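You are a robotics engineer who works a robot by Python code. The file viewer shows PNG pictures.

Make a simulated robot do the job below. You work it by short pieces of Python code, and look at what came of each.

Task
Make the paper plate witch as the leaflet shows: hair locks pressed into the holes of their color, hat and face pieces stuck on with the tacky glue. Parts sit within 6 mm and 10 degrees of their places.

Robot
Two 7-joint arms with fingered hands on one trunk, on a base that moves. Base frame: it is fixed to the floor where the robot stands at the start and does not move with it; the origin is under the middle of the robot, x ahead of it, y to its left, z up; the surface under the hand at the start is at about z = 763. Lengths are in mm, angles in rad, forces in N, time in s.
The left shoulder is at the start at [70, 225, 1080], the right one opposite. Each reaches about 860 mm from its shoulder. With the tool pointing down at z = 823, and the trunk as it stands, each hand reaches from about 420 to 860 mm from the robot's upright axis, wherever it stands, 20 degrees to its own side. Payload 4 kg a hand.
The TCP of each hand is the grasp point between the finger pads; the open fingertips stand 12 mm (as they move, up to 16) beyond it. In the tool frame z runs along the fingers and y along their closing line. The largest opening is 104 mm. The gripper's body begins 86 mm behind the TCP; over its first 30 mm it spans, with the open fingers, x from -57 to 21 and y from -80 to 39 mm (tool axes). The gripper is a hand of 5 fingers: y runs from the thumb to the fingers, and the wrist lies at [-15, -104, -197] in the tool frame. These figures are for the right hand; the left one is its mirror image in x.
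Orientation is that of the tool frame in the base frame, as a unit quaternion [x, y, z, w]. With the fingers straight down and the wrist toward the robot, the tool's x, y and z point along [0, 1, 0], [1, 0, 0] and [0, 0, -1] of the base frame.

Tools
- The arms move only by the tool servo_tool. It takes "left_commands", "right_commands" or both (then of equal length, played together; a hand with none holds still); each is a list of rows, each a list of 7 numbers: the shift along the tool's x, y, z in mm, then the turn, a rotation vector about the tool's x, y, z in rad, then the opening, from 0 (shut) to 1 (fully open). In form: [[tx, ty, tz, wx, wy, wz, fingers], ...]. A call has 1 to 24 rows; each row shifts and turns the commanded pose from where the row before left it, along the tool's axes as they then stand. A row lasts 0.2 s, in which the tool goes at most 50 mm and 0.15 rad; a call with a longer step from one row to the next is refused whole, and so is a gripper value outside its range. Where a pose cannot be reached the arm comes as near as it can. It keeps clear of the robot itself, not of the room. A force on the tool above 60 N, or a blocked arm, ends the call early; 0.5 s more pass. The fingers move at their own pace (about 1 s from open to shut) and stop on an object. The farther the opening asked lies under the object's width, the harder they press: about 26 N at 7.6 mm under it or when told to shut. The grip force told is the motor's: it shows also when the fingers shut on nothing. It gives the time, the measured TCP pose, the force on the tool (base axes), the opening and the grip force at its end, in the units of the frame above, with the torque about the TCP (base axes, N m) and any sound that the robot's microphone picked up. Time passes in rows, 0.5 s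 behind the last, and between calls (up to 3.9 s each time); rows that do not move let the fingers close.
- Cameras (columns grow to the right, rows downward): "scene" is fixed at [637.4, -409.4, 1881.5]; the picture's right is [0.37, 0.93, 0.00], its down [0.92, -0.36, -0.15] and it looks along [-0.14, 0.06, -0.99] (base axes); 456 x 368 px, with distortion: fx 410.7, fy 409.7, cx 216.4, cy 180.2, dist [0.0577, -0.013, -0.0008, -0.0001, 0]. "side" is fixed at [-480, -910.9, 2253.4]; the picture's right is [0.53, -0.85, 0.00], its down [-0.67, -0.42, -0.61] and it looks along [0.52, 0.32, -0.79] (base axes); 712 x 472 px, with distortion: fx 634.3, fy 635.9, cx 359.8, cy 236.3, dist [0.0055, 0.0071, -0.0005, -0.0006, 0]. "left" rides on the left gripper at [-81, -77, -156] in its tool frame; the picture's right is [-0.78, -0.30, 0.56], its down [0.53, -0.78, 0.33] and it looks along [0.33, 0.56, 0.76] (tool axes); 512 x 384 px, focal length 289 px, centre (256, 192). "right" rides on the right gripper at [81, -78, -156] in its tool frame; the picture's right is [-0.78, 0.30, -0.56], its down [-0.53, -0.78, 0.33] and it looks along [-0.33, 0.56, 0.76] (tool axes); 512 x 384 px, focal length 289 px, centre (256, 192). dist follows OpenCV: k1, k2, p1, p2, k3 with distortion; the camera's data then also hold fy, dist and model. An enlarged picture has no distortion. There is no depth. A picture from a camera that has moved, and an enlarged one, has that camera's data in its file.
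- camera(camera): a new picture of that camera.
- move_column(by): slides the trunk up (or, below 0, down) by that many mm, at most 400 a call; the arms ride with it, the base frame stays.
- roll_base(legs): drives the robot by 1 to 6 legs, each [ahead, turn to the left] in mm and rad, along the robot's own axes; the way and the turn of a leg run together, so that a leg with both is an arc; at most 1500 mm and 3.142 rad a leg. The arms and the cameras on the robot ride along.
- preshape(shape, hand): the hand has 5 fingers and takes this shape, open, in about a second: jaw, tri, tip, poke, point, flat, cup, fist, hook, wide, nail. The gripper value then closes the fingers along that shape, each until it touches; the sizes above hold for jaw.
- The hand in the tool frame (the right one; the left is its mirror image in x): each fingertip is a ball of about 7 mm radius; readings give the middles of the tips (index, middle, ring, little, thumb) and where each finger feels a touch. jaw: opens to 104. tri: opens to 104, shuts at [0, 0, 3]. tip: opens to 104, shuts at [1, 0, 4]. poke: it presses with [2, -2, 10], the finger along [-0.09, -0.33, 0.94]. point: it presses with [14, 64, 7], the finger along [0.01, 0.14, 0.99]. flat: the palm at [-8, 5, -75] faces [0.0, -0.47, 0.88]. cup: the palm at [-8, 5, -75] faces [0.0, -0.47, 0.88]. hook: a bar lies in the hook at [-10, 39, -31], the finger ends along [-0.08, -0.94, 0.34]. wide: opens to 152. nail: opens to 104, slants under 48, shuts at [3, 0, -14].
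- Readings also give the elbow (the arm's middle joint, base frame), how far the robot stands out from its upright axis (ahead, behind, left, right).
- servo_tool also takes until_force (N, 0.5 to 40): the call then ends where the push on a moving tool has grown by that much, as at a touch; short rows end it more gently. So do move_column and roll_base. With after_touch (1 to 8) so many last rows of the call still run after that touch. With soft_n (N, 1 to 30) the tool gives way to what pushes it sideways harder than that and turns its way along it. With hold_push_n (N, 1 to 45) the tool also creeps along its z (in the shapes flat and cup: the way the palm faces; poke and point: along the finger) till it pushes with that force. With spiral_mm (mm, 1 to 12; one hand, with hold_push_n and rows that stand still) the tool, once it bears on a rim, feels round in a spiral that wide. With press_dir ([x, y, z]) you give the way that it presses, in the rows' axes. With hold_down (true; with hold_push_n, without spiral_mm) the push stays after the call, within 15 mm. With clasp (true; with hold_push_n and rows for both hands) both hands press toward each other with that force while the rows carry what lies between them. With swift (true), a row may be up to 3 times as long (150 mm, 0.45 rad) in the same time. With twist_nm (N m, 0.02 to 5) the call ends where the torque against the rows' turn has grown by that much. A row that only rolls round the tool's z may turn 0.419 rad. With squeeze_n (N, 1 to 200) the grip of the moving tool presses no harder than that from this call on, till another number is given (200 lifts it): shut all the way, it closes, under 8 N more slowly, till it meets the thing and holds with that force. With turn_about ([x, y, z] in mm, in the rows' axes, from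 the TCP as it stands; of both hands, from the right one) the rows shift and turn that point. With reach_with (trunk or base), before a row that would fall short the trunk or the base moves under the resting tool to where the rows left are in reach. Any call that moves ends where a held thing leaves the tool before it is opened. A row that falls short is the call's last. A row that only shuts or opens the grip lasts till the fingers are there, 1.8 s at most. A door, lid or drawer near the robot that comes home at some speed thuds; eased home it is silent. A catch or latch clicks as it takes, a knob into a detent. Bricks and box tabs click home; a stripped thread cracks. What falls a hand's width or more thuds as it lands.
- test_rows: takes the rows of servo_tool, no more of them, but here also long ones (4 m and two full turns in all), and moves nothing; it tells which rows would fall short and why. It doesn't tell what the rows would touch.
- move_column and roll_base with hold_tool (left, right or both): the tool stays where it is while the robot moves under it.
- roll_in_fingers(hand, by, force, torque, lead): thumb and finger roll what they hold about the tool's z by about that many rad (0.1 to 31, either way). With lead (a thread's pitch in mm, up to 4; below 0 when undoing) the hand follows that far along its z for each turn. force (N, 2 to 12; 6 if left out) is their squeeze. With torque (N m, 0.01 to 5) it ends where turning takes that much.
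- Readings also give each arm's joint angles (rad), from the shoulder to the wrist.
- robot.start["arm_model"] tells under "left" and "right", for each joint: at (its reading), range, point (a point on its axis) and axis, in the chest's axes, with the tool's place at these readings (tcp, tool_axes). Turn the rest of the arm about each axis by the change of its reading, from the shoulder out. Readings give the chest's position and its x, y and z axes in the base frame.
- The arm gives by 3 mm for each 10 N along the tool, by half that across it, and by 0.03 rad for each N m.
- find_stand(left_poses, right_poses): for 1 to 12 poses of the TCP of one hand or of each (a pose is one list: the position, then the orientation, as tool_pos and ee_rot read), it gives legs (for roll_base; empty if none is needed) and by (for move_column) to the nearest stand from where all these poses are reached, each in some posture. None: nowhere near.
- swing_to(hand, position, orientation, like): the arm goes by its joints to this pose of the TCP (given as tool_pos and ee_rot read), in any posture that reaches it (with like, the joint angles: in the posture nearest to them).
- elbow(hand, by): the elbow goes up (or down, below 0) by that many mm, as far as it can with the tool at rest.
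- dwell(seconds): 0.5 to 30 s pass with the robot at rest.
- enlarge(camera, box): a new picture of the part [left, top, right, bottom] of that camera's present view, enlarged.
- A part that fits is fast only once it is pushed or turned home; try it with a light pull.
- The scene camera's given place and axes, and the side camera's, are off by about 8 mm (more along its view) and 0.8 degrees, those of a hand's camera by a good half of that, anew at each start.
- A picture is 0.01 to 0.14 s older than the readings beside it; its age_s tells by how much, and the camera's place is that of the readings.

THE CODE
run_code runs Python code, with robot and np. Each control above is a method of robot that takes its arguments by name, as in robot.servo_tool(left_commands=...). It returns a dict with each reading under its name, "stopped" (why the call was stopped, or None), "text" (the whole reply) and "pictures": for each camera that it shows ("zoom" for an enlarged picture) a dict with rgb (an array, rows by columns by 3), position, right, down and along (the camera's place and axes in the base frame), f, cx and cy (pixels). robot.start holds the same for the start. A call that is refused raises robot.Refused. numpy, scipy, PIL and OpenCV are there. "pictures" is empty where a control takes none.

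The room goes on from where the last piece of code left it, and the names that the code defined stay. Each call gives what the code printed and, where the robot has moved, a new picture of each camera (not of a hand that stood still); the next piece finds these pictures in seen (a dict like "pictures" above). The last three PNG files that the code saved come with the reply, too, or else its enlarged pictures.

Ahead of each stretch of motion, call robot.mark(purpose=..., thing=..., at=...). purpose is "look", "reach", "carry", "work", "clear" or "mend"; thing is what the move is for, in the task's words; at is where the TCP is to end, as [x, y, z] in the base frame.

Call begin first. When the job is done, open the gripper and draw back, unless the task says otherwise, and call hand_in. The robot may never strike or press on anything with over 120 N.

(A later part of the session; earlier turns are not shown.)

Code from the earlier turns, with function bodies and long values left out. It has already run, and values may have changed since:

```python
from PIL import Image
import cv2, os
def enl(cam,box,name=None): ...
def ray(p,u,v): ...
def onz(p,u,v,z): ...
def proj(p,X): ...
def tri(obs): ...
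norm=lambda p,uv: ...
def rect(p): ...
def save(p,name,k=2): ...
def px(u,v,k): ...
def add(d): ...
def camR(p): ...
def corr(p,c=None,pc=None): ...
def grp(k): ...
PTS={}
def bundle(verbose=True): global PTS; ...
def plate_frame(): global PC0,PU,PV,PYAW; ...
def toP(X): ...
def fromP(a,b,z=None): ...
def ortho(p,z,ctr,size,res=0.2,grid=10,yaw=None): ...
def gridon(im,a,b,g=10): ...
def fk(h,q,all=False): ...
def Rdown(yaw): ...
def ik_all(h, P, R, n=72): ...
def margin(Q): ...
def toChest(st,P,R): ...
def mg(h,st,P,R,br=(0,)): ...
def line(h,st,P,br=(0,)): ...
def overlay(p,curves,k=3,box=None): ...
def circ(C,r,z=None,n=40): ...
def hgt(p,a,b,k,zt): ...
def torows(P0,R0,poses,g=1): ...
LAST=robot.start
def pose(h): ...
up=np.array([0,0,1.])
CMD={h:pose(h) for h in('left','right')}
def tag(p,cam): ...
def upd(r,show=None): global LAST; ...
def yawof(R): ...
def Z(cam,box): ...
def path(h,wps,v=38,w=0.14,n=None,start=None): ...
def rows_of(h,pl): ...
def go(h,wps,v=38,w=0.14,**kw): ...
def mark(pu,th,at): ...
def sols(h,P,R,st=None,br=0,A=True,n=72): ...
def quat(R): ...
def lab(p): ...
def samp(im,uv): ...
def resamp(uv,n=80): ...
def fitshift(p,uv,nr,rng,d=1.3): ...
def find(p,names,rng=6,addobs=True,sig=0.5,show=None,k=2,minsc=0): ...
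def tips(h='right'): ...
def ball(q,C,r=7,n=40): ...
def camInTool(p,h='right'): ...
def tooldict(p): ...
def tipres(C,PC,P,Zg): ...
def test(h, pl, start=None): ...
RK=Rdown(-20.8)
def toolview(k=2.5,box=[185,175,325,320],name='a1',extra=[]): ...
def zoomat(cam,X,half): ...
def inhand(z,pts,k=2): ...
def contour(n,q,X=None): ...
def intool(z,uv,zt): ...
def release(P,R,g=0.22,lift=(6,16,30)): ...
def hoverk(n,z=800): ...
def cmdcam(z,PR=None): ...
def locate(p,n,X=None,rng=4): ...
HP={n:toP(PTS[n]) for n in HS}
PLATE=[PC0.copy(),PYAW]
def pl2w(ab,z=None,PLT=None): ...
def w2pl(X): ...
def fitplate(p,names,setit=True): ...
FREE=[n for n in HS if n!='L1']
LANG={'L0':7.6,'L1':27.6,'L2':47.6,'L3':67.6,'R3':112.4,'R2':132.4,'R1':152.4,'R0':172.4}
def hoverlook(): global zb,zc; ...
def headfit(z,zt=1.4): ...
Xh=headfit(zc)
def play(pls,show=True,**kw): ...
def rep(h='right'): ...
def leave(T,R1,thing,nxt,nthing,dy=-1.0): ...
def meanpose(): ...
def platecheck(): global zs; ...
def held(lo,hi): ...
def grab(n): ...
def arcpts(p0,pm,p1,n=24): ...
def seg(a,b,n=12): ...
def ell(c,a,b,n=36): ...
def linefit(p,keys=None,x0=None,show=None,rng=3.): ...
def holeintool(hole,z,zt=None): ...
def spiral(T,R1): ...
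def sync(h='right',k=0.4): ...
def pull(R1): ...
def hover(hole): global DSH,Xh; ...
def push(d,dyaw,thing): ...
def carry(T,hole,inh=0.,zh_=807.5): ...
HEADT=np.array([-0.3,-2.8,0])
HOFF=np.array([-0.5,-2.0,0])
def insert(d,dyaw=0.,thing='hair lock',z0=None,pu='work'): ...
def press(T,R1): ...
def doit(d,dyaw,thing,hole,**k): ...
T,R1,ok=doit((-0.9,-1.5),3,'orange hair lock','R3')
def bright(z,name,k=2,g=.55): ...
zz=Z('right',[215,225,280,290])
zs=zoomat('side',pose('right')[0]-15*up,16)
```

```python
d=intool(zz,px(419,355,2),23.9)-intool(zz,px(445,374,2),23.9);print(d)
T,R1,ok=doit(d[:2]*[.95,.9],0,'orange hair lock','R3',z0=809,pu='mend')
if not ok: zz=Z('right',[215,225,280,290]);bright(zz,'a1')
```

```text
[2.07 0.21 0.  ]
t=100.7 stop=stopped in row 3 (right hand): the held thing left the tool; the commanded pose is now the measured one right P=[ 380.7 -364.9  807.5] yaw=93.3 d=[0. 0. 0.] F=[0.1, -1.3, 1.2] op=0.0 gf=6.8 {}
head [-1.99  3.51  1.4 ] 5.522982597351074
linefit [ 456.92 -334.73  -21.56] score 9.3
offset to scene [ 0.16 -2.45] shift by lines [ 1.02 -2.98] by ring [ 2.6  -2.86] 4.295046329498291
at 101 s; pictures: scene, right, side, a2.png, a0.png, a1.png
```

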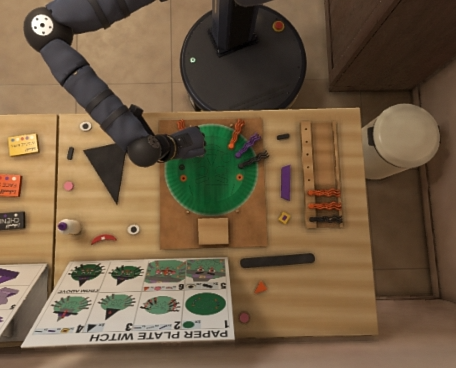

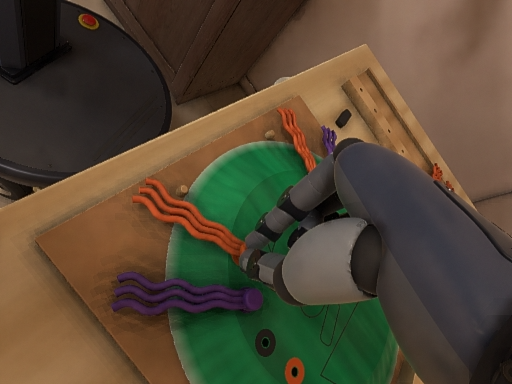

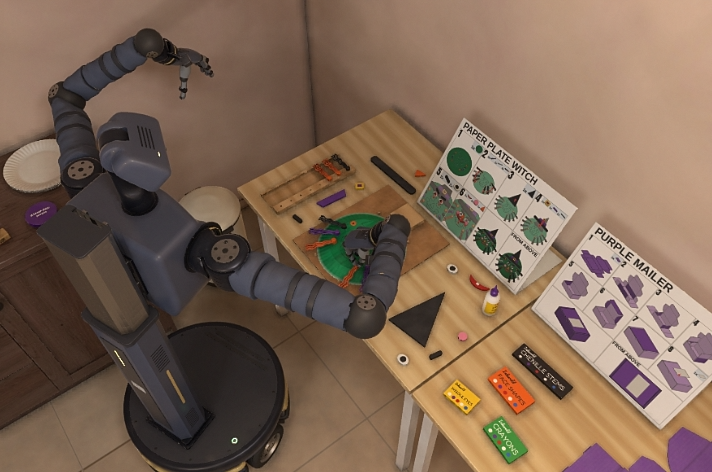

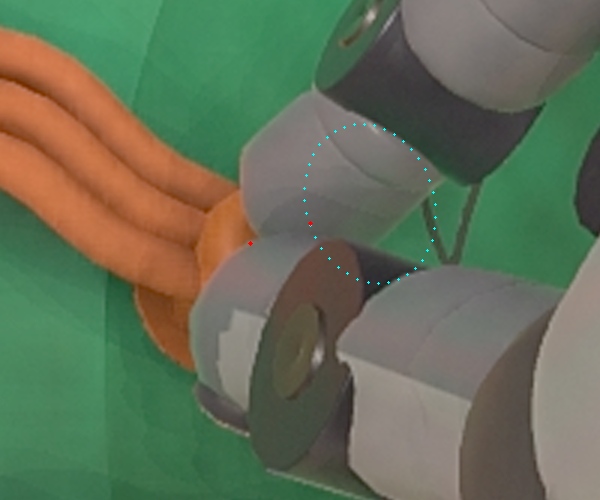

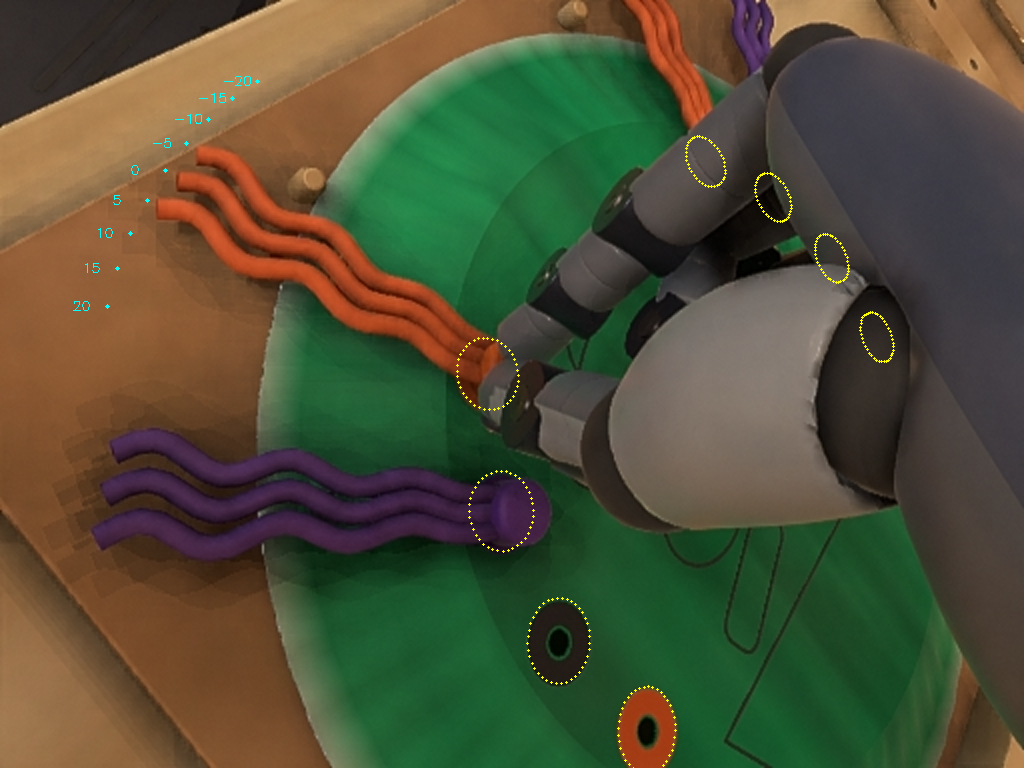

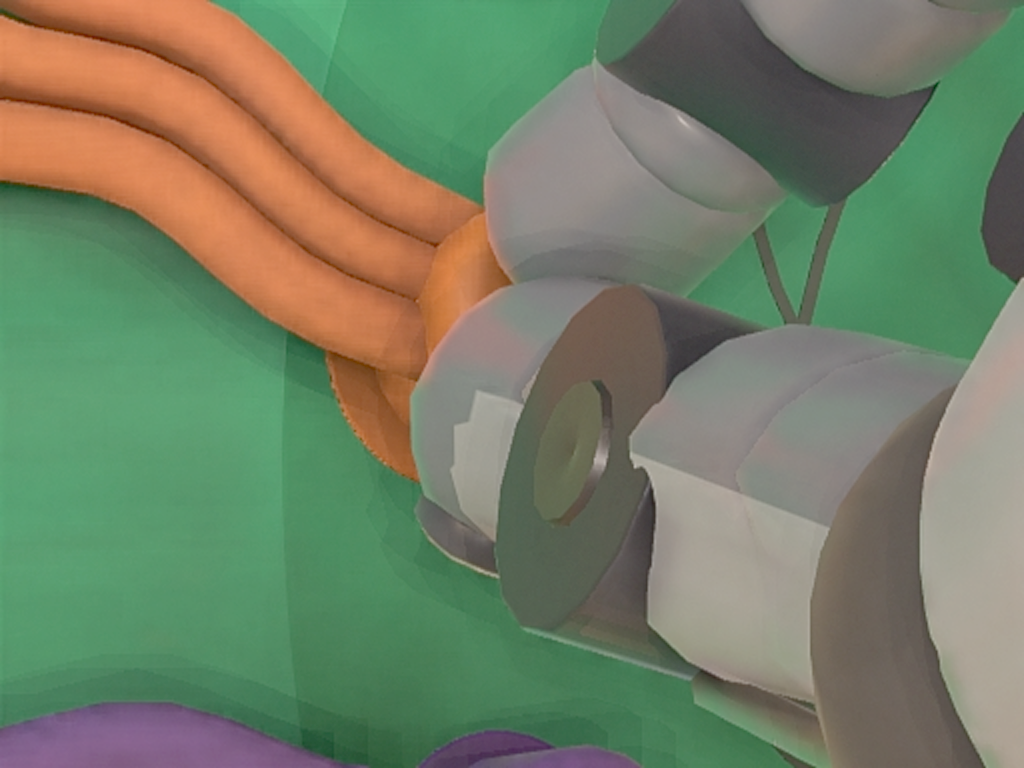

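```python
zs=zoomat('side',pose('right')[0]-15*up,16);X=pl2w(HP['R3'])
im=overlay(zs,[(circ(X,8.5),(0,255,255)),(circ(X+10*up,6.7),(255,255,0)),(circ(pl2w(HP['R2'])+10*up,6.7),(255,255,0))],2);Image.fromarray((255*(im/255.)**.7).astype(np.uint8)).save('a1.png')
print(LAST['right_fingertips'])
zs=zoomat('scene',pose('right')[0],45);save(zs,'a0',2)
```

```text
[[1.6, 4.7, 4.3], [-8.7, -4.0, -48.1], [-24.4, -6.6, -55.5], [-35.5, -9.7, -61.7], [0.0, -8.2, 4.2]]
at 101 s; pictures: a1.png, a0.png
```

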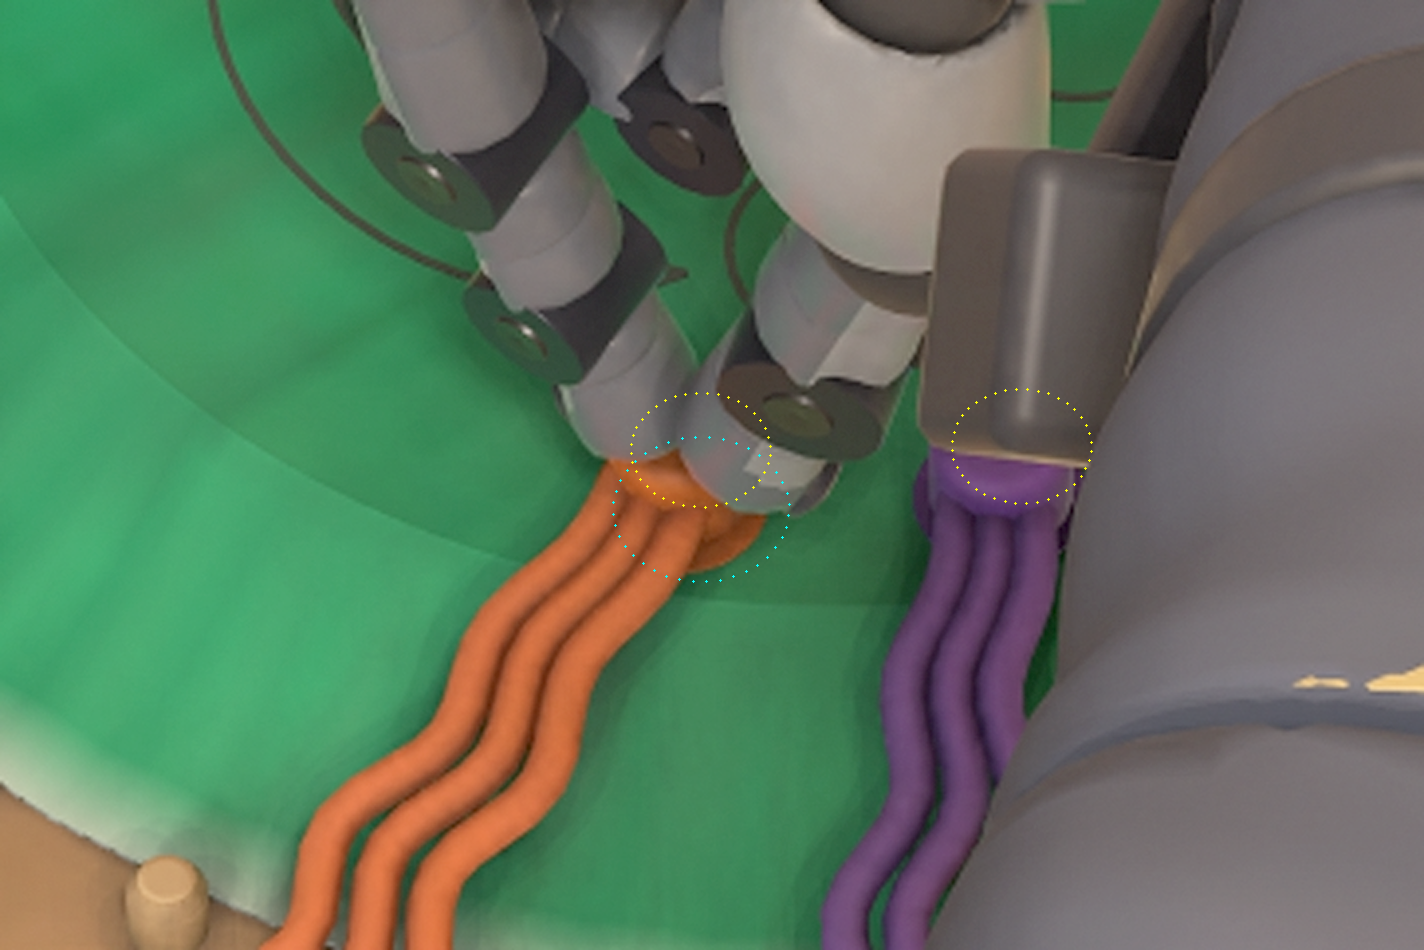

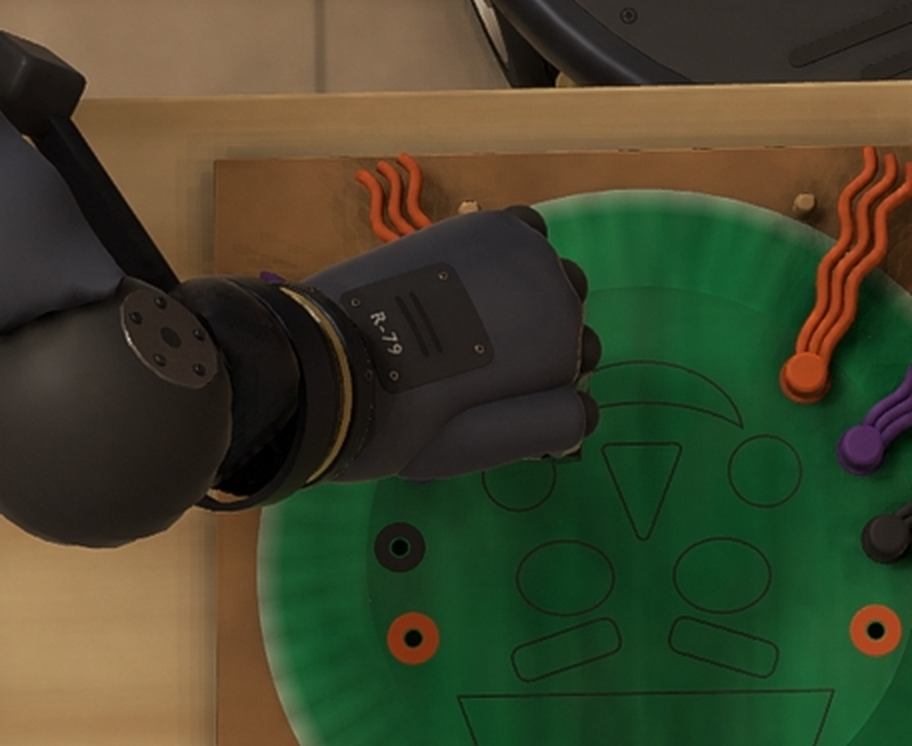

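```python
e=w2pl(onz(corr(zs),*px(384,168,2),780))-HP['R3'];print('direction',np.degrees(np.arctan2(-e[1],e[0])))
P,R=CMD['right'];R1=Rdown(93.3);T=(P+R1@np.array([-1.2,2.0,0]))*[1,1,0]
mark('mend','orange hair lock',T+794*up)
r=play({'right':[(T+808*up,R1,0.1),(T+808*up,R1,0.2)]+[(T+z*up,R1,0.2) for z in (804,800,797,795.3)]},until_force=3)
assert not r['stopped'] or pose('right')[0][2]<797
P=CMD['right'][0]
r=play({'right':[(P,R1,0.2),(P,R1,0.)]},squeeze_n=9)
assert held(10,18)
r=press(T,R1)
if r.get('heard'): T=pull(R1)
```

```text
direction 70.29495440812362
t=102.6 stop=None right P=[ 380.9 -363.2  795.1] yaw=93.3 d=[-0.88 -0.37 -0.2 ] F=[-0.1, 0.3, -0.4] op=20.3 gf=0.0 {'right_touch': [None, None, None, None, [-6.0, -24.1, 6.2]]}
t=104.1 stop=None right P=[ 380.8 -363.4  795.3] yaw=93.3 d=[-0.98 -0.57  0.  ] F=[0.4, -0.6, 0.2] op=9.2 gf=9.0 {'right_touch': [[0.0, 7.5, 4.0], None, None, None, [-0.9, -5.6, 3.2]]}
t=105.8 stop=stopped in row 6 (ri right P=[ 379.8 -361.1  794.2] yaw=93.3 d=[-1.98  1.73  0.  ] F=[-1.1, 0.1, 1.3] op=6.2 gf=9.5 {'right_touch': [[2.4, 7.9, 5.7], None, None, None, [-1.0, -7.1, 2.3]], 'heard': 'snap'}
t=106.7 stop=None right P=[ 380.9 -361.1  796.9] yaw=93.3 d=[-0.88  1.73 -0.3 ] F=[0.1, 0.3, -0.7] op=6.3 gf=9.0 {'right_touch': [[0.6, 6.5, 5.2], None, None, None, [-0.8, -6.7, 4.2]]}
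at 107 s; pictures: scene, right, side, a0.png
```

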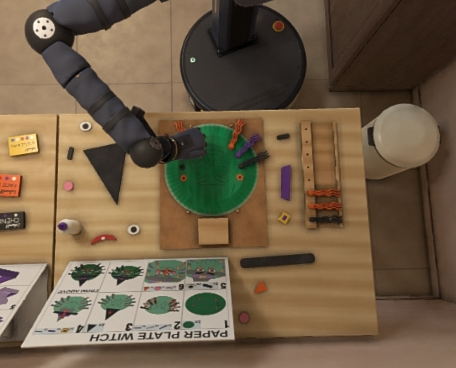

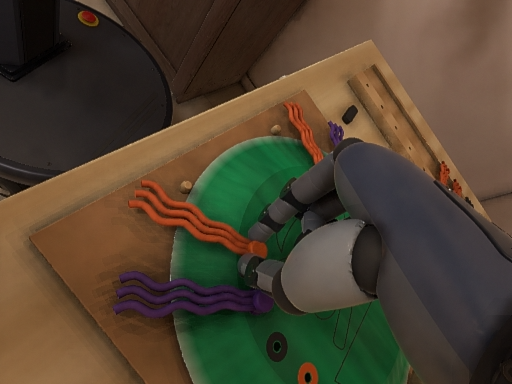

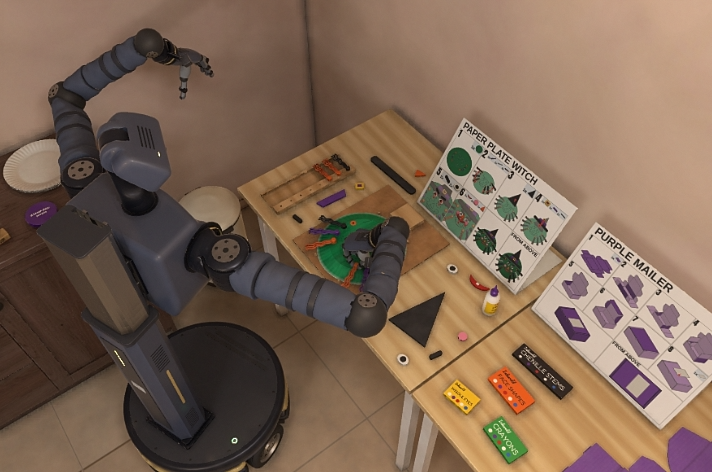

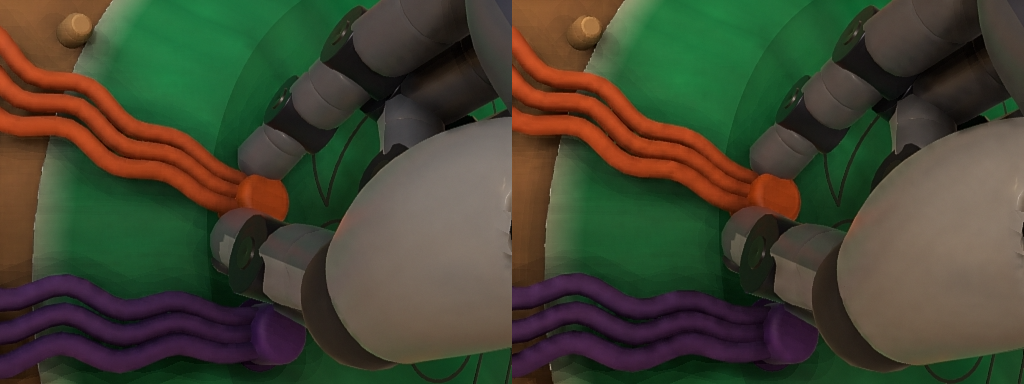

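```python
FREE.remove('R3');sync(k=.5);T=CMD['right'][0]*[1,1,0]
leave(T,R1,'orange hair lock','k5','orange hair lock',dy=0.5)
platecheck();sync(k=.5)
def grab(n,Rg=None):
    Rg=RK if Rg is None else Rg
    z=Z('right',[185,175,325,320]);X,sc=locate(cmdcam(z,meanpose()),n);print(n,'seen off by',X-PTS[n],sc)
    assert np.linalg.norm(X-PTS[n])<3.5
    X=(2*X+PTS[n])/3;T=(X-Rg@np.array([.5,-1.5,0]))*[1,1,0]
    r=play({'right':[(T+z*up,Rg,.22) for z in (796,792,790,788.5,787,785.5,784)]},until_force=1.8)
    assert 785<pose('right')[0][2]<791
    T=CMD['right'][0]+0.2*up
    r=play({'right':[(T,Rg,.22),(T,Rg,0.)]},squeeze_n=9)
    assert r['stopped'] is None and held(10,18)
    return T
T=grab('k5')
zg=toolview(1.5,box=[110,140,320,310],name='a0')
```

```text
every row is in reach
t=112.1 stop=None right P=[ 620.  -108.   798.3] yaw=-20.4 d=[-1.45  0.88 -2.7 ] F=[0.3, -0.3, -0.1] op=19.6 gf=0.0 {}
plate [ 457.58 -333.18  -22.83] from ['L0', 'R0', 'R1'] res 0.56
k5 seen off by [ 1.33 -1.97  0.  ] 5.301569938659668
t=113.7 stop=stopped in row 6 (ri right P=[ 623.2 -110.8  789.1] yaw=-21.0 d=[ 0.1 -0.1  0. ] F=[-0.7, 0.1, 0.5] op=24.5 gf=0.1 {}
t=115.3 stop=None right P=[ 622.  -110.   788.5] yaw=-21.0 d=[-1.1  0.7 -0.8] F=[-0.8, 0.4, -0.2] op=8.3 gf=8.8 {'right_touch': [[0.7, 8.2, 3.7], None, None, None, [-1.5, -5.4, 3.5]]}
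at 115 s; pictures: scene, right, side, a2.png, a0.png
```

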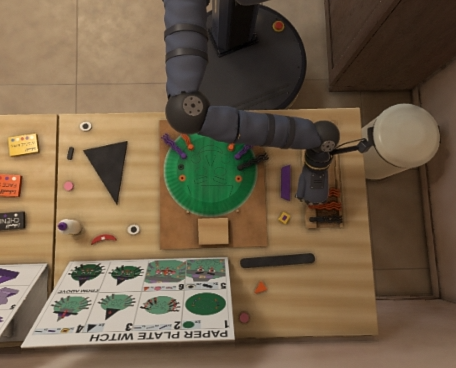

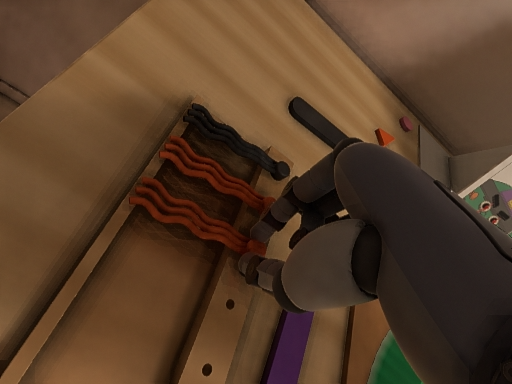

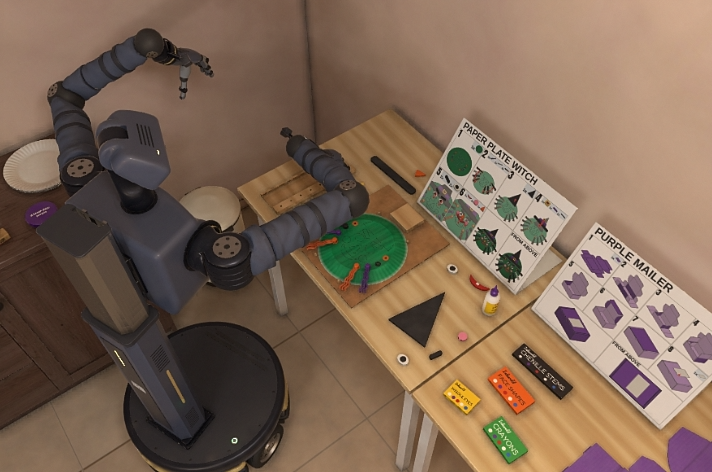

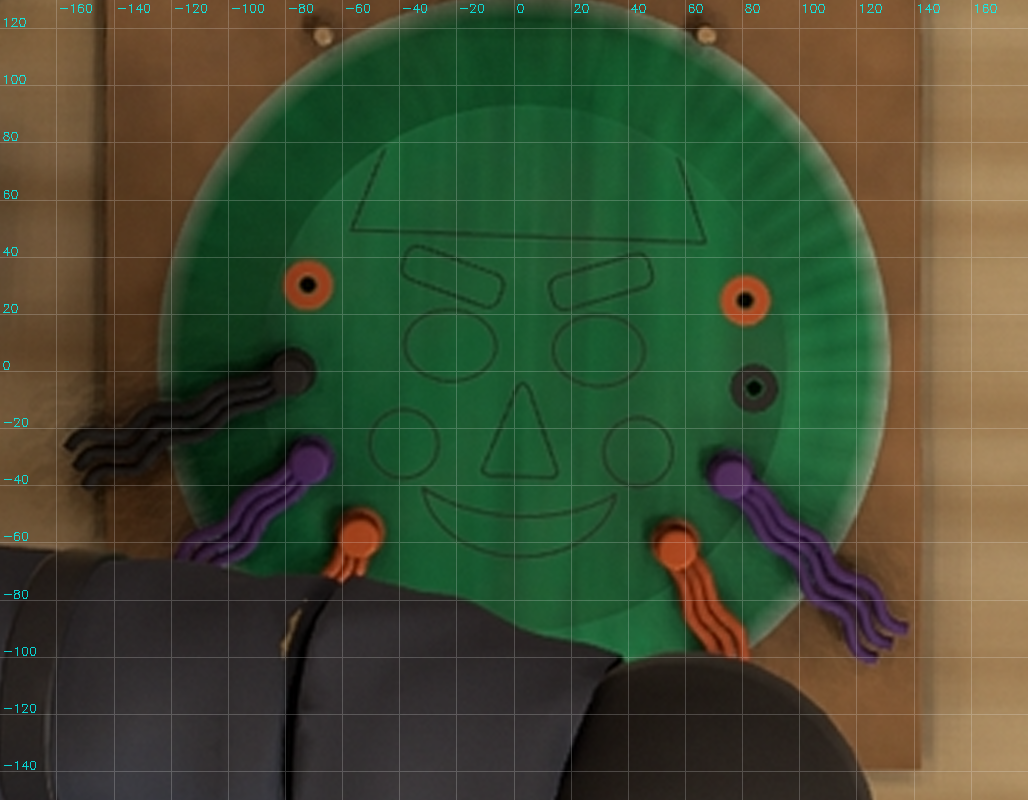

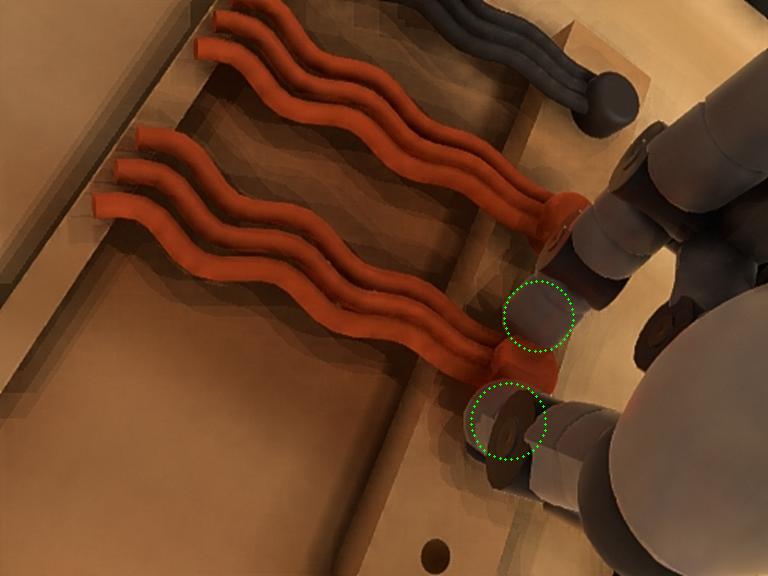

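```python
HEADT=np.array([-0.3,-1.8,0])
def hover2(hole):
    global zz
    hover(hole);zz=Z('right',[215,225,280,290]);bright(zz,'a2')
mark('carry','orange hair lock',pl2w(HP['R0'],795))
r=carry(T,'R0',inh=0.5,zh_=807);sync(k=.3);hover2('R0');print(LAST['right_joint angles'])
zs=zoomat('side',pose('right')[0]-15*up,16);bright(zs,'a1',1.2,.7)
```

```text
every row is in reach
t=121.9 stop=None right P=[ 450.1 -415.6  808.9] yaw=149.8 d=[ 0.05 -0.34  1.9 ] F=[-0.1, 0.4, -1.0] op=6.4 gf=8.9 {'right_touch': [[-0.2, 7.6, 3.7], None, None, None, [-2.0, -5.3, 2.6]]}
head [-1.3  -1.72  1.4 ] 6.6095051765441895
linefit [ 459.48 -335.78  -22.65] score 15.2
offset to scene [ 1.9 -2.6] shift by lines [ 0.1  -2.65] by ring [ 0.79 -2.86] 5.61830472946167
[1.491, 1.063, -1.686, 1.292, 2.025, -1.859, -2.363]
at 122 s; pictures: scene, right, side, a0.png, a2.png, a1.png
```

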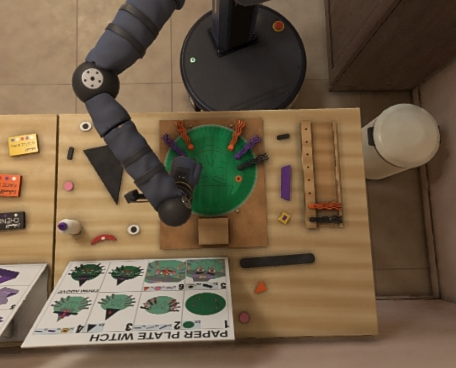

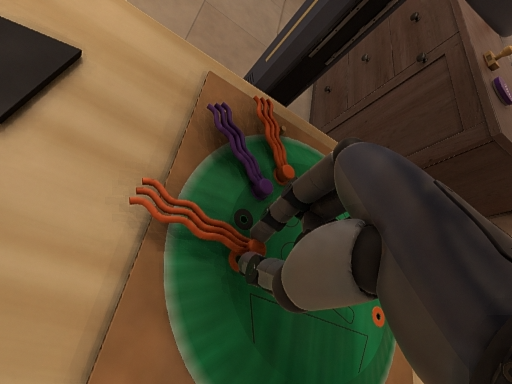

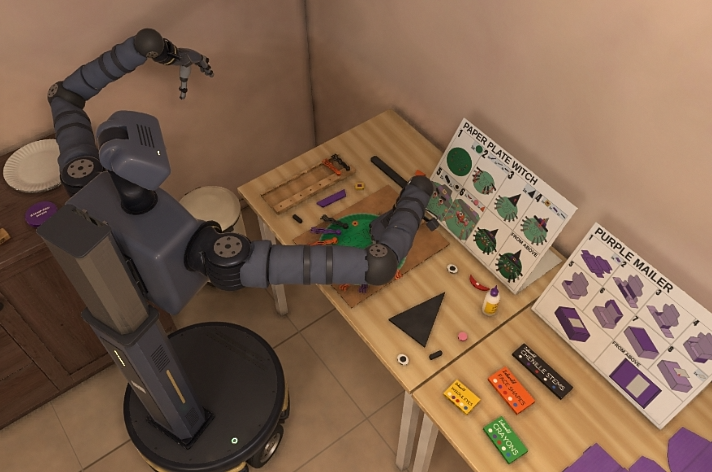

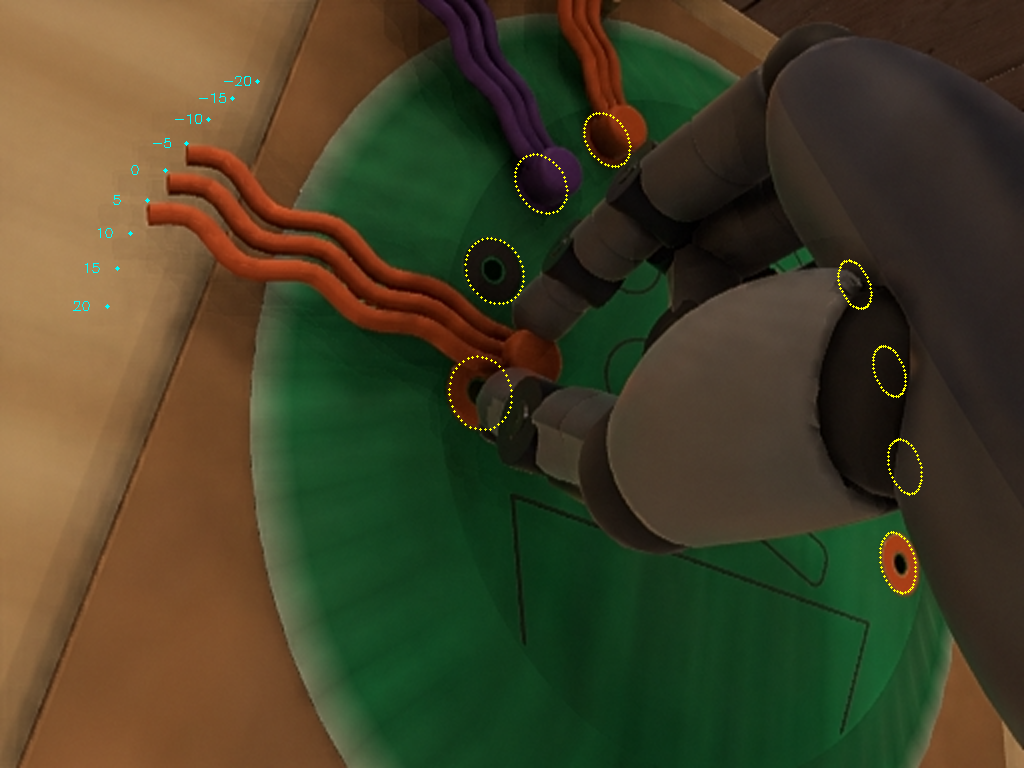

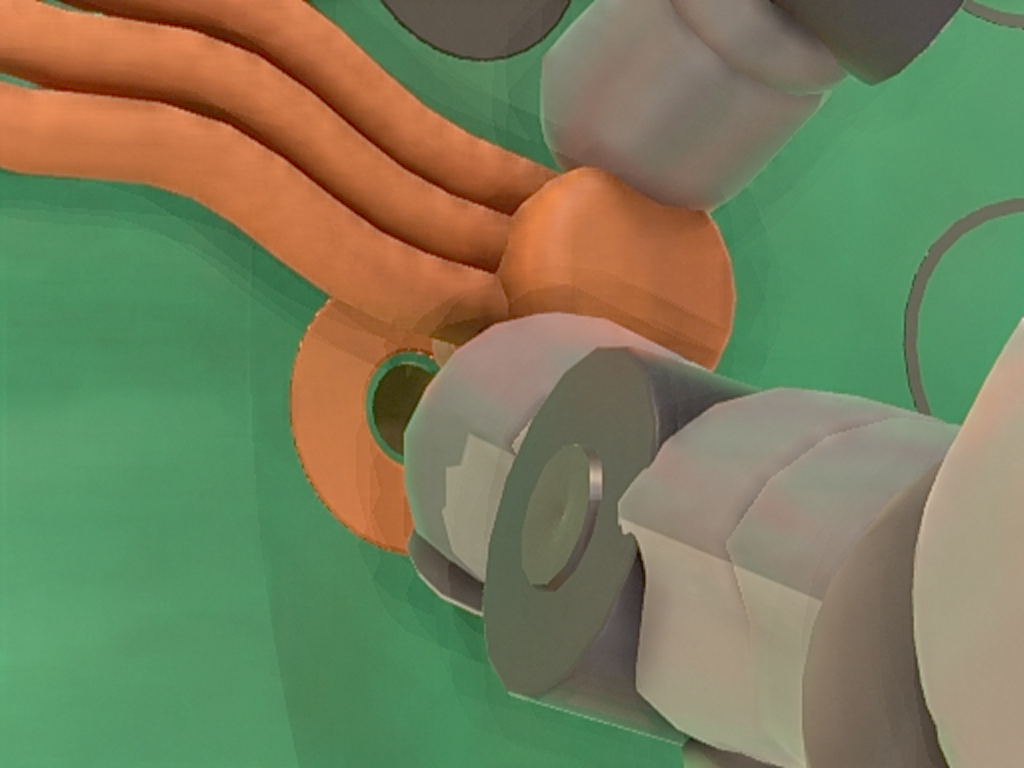

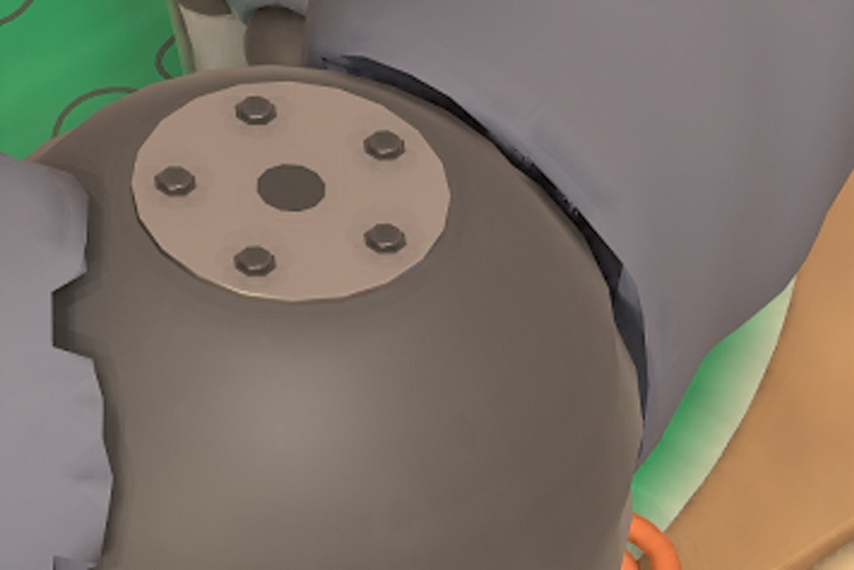

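```python
d=intool(zz,px(413,410,2),24.8)-intool(zz,px(463,342,2),21.2);print(d)
d=(d[:2]+[0.5,-2.75])/2
T,R1,ok=doit(d,0,'orange hair lock','R0')
if not ok: zz=Z('right',[215,225,280,290]);bright(zz,'a2')
```

```text
[-0.13 -3.84  3.6 ]
t=123.6 stop=None right P=[ 451.6 -417.2  797.3] yaw=149.8 d=[-1.23 -0.03 -0.2 ] F=[0.0, 0.1, 0.5] op=6.3 gf=9.3 {'right_touch': [[0.4, 8.1, 4.2], None, None, None, [-1.6, -5.5, 3.1]]}
t=125.2 stop=stopped in row 5 (ri right P=[ 451.2 -416.8  794.9] yaw=149.8 d=[-1.63  0.37  0.  ] F=[0.8, -0.9, 2.3] op=6.6 gf=8.9 {'right_touch': [[0.3, 7.4, 4.3], None, None, None, [-0.1, -6.5, 3.0]], 'heard': 'snap'}
t=125.9 stop=None right P=[ 453.1 -416.6  796.9] yaw=149.8 d=[ 0.27  0.57 -1.  ] F=[-0.1, -0.1, 0.0] op=6.6 gf=8.6 {'right_touch': [[-0.3, 6.2, 4.2], None, None, None, [0.2, -5.7, 3.4]]}
at 126 s; pictures: scene, right, side, a0.png
```

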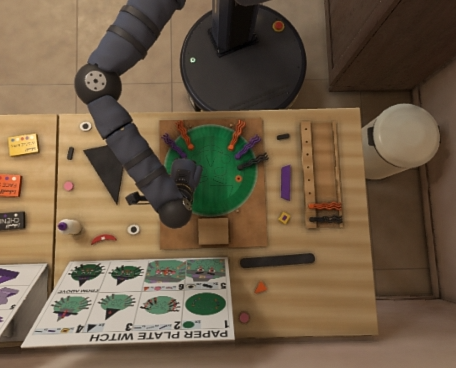

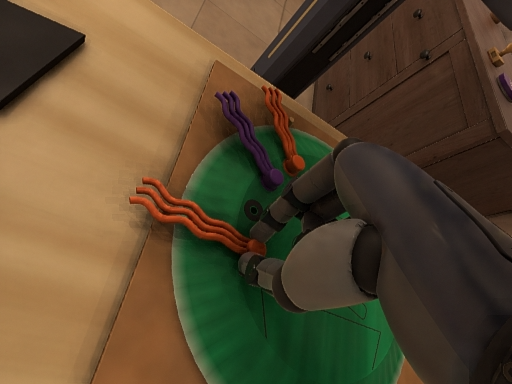

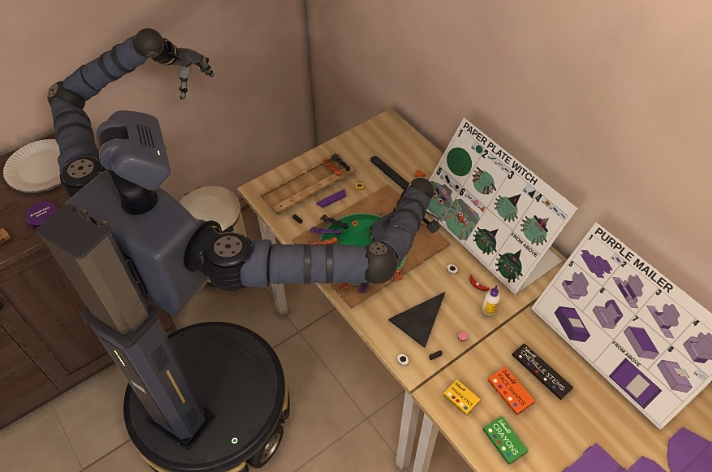

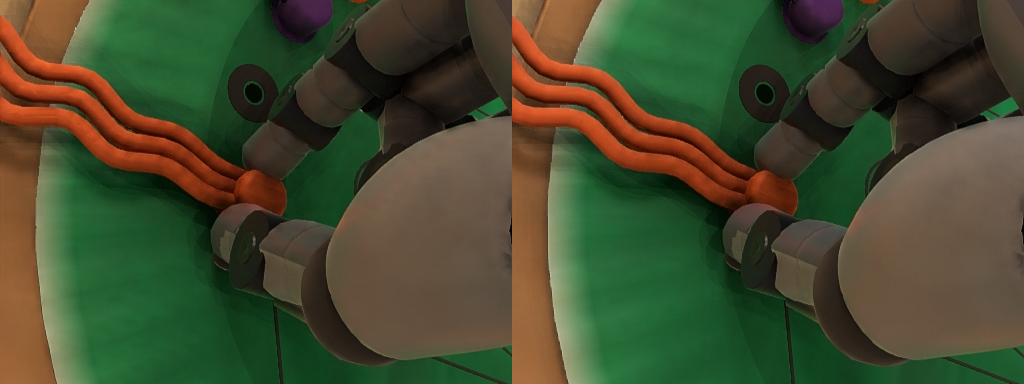

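```python
FREE.remove('R0');sync(k=.3);T=CMD['right'][0]*[1,1,0]
leave(T,R1,'orange hair lock','k6','orange hair lock',dy=0.)
def platecheck(name='a2'):
    global zs
    zs=zoomat('scene',PC0,70);x=linefit(zs);PLATE[:]=[np.array([x[0],x[1],783.4]),x[2]]
    im,a,b=ortho(zs,783,(0,-10),(360,280),0.4);Image.fromarray(gridon(im,a,b,20)).save(name+'.png')
platecheck('a1');sync(k=.5)
T=grab('k6')
HOFF=np.array([-0.8,-1.4,0])
mark('carry','orange hair lock',pl2w(HP['L0'],795))
r=carry(T,'L0',inh=0.5,zh_=807);sync(k=.3);hover2('L0')
```

```text
every row is in reach
t=133.5 stop=None right P=[ 653.8 -122.1  801.1] yaw=-20.4 d=[-1.32 -0.48  0.1 ] F=[-0.3, -0.3, 0.5] op=21.2 gf=0.1 {}
linefit [ 457.52 -332.68  -22.97] score 35.3
k6 seen off by [ 1.43 -2.65  0.  ] 5.241390705108643
t=135.2 stop=stopped in row 6 (ri right P=[ 656.8 -123.6  788.8] yaw=-20.9 d=[-0.04  0.29  0.  ] F=[-0.3, -0.6, -1.1] op=21.4 gf=0.1 {'right_touch': [[2.3, 20.1, 13.9], None, None, None, None]}
t=136.7 stop=None right P=[ 656.8 -123.6  788.6] yaw=-20.9 d=[-0.04  0.29 -0.4 ] F=[-0.2, 0.5, 1.0] op=10.9 gf=4.2 {'right_touch': [[0.1, 7.7, 4.6], None, None, None, [-0.8, -6.0, 3.6]]}
every row is in reach
t=139.7 stop=None right P=[ 511.1 -273.9  807.8] yaw=-15.1 d=[-1.59  0.27  0.8 ] F=[0.2, -0.2, 0.4] op=7.5 gf=4.1 {'right_touch': [[0.1, 6.5, 4.7], None, None, None, [-0.2, -5.6, 4.3]]}
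head [-0.42 -0.71  1.4 ] 8.230348587036133
linefit [ 457.05 -333.22  -22.99] score 24.8
offset to scene [-0.47 -0.54] shift by lines [ 1.1  -0.47] by ring [ 0.79 -0.74] 4.673665523529053
at 140 s; pictures: scene, right, side, a1.png, a0.png, a2.png
```

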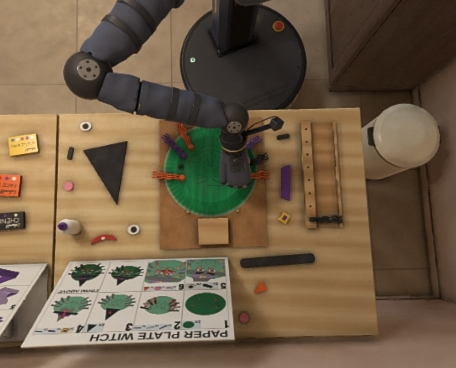

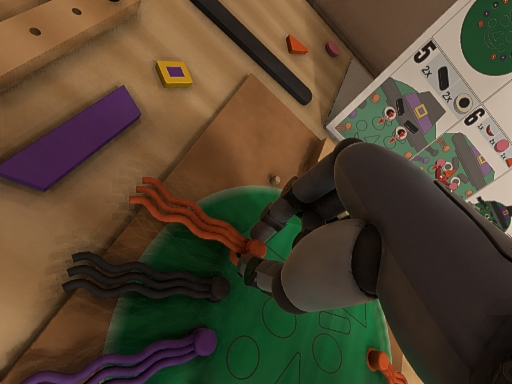

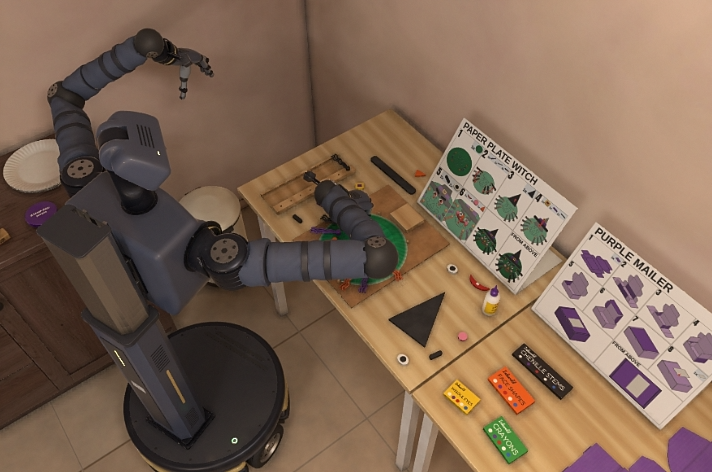

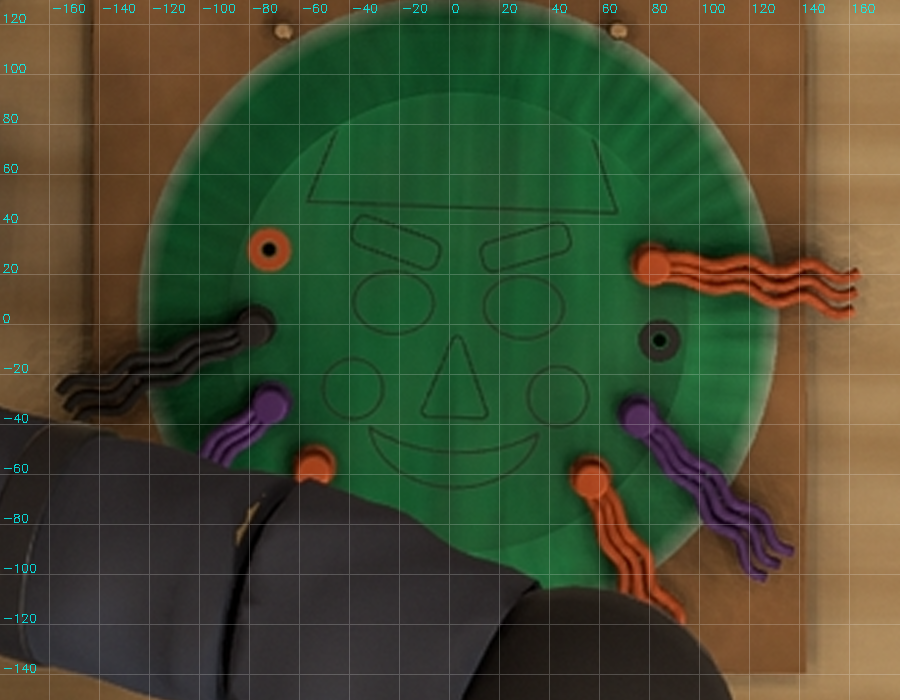

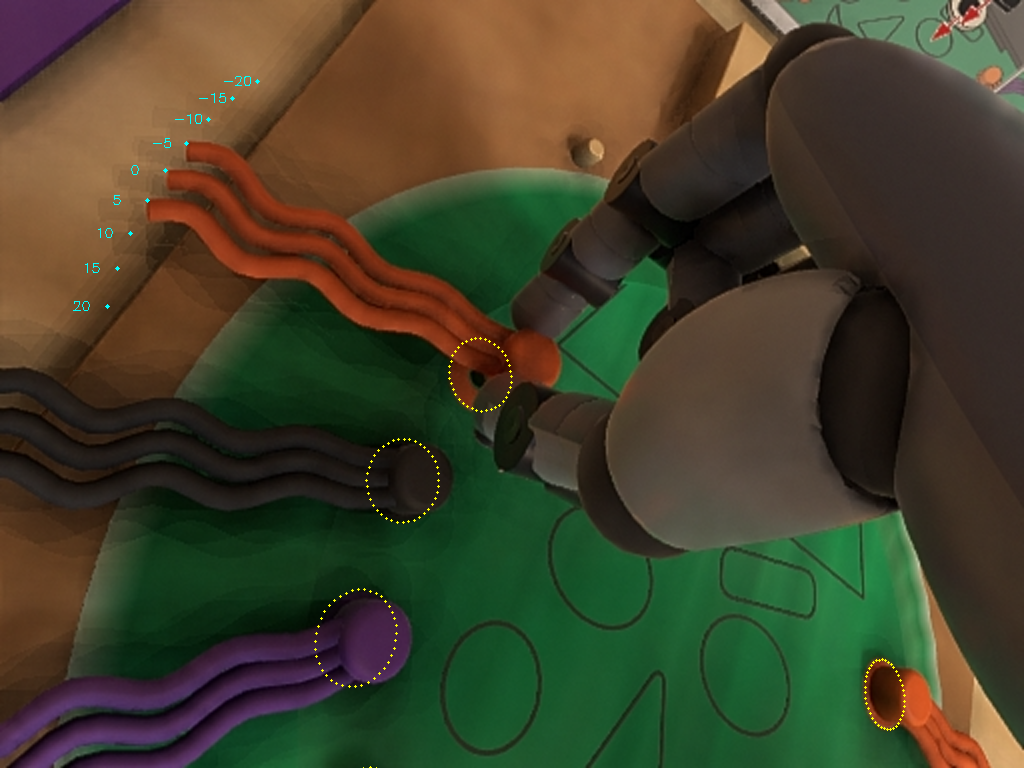

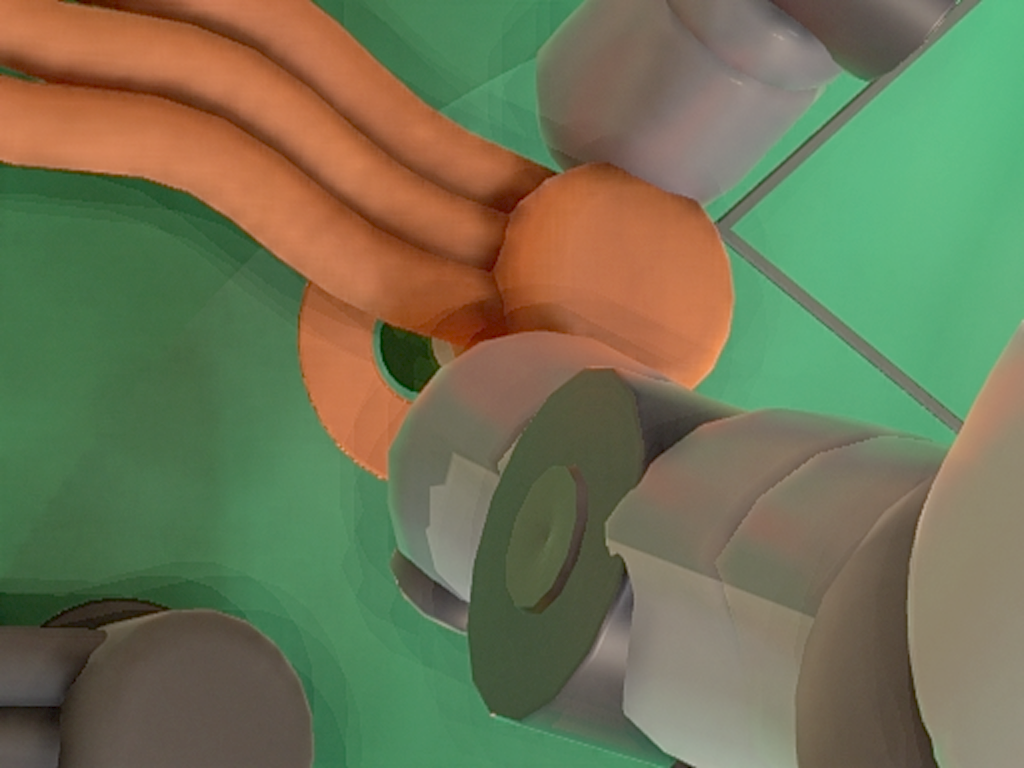

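```python
d=intool(zz,px(423,347,2),24.1)-intool(zz,px(463,347,2),21.2);print(d)
d=(d[:2]+[0.8,-0.6])/2
T,R1,ok=doit(d,0.5,'orange hair lock','L0')
if not ok: zz=Z('right',[215,225,280,290]);bright(zz,'a2')
```

```text
[ 1.14 -0.06  2.9 ]
t=141.4 stop=None right P=[ 512.4 -273.   798. ] yaw=-14.5 d=[0.26 0.06 0.5 ] F=[0.2, 0.1, -0.1] op=7.5 gf=4.1 {'right_touch': [[-0.5, 5.9, 4.9], None, None, None, [-0.5, -5.7, 3.9]]}
t=143.2 stop=stopped in row 6 (ri right P=[ 513.1 -271.4  794.6] yaw=-14.5 d=[0.96 1.66 0.  ] F=[0.1, -0.6, 1.7] op=8.1 gf=8.7 {'right_touch': [[0.6, 8.6, 6.0], None, None, None, [-1.0, -5.9, 3.1]], 'heard': 'snap'}
t=144.1 stop=None right P=[ 511.  -271.9  796.2] yaw=-14.4 d=[-1.14  1.16 -1.4 ] F=[0.5, -0.7, 0.4] op=11.5 gf=3.8 {'right_touch': [[1.4, 7.5, 6.0], None, None, None, [-0.9, -6.8, 2.8]]}
at 144 s; pictures: scene, right, side, a0.png
```

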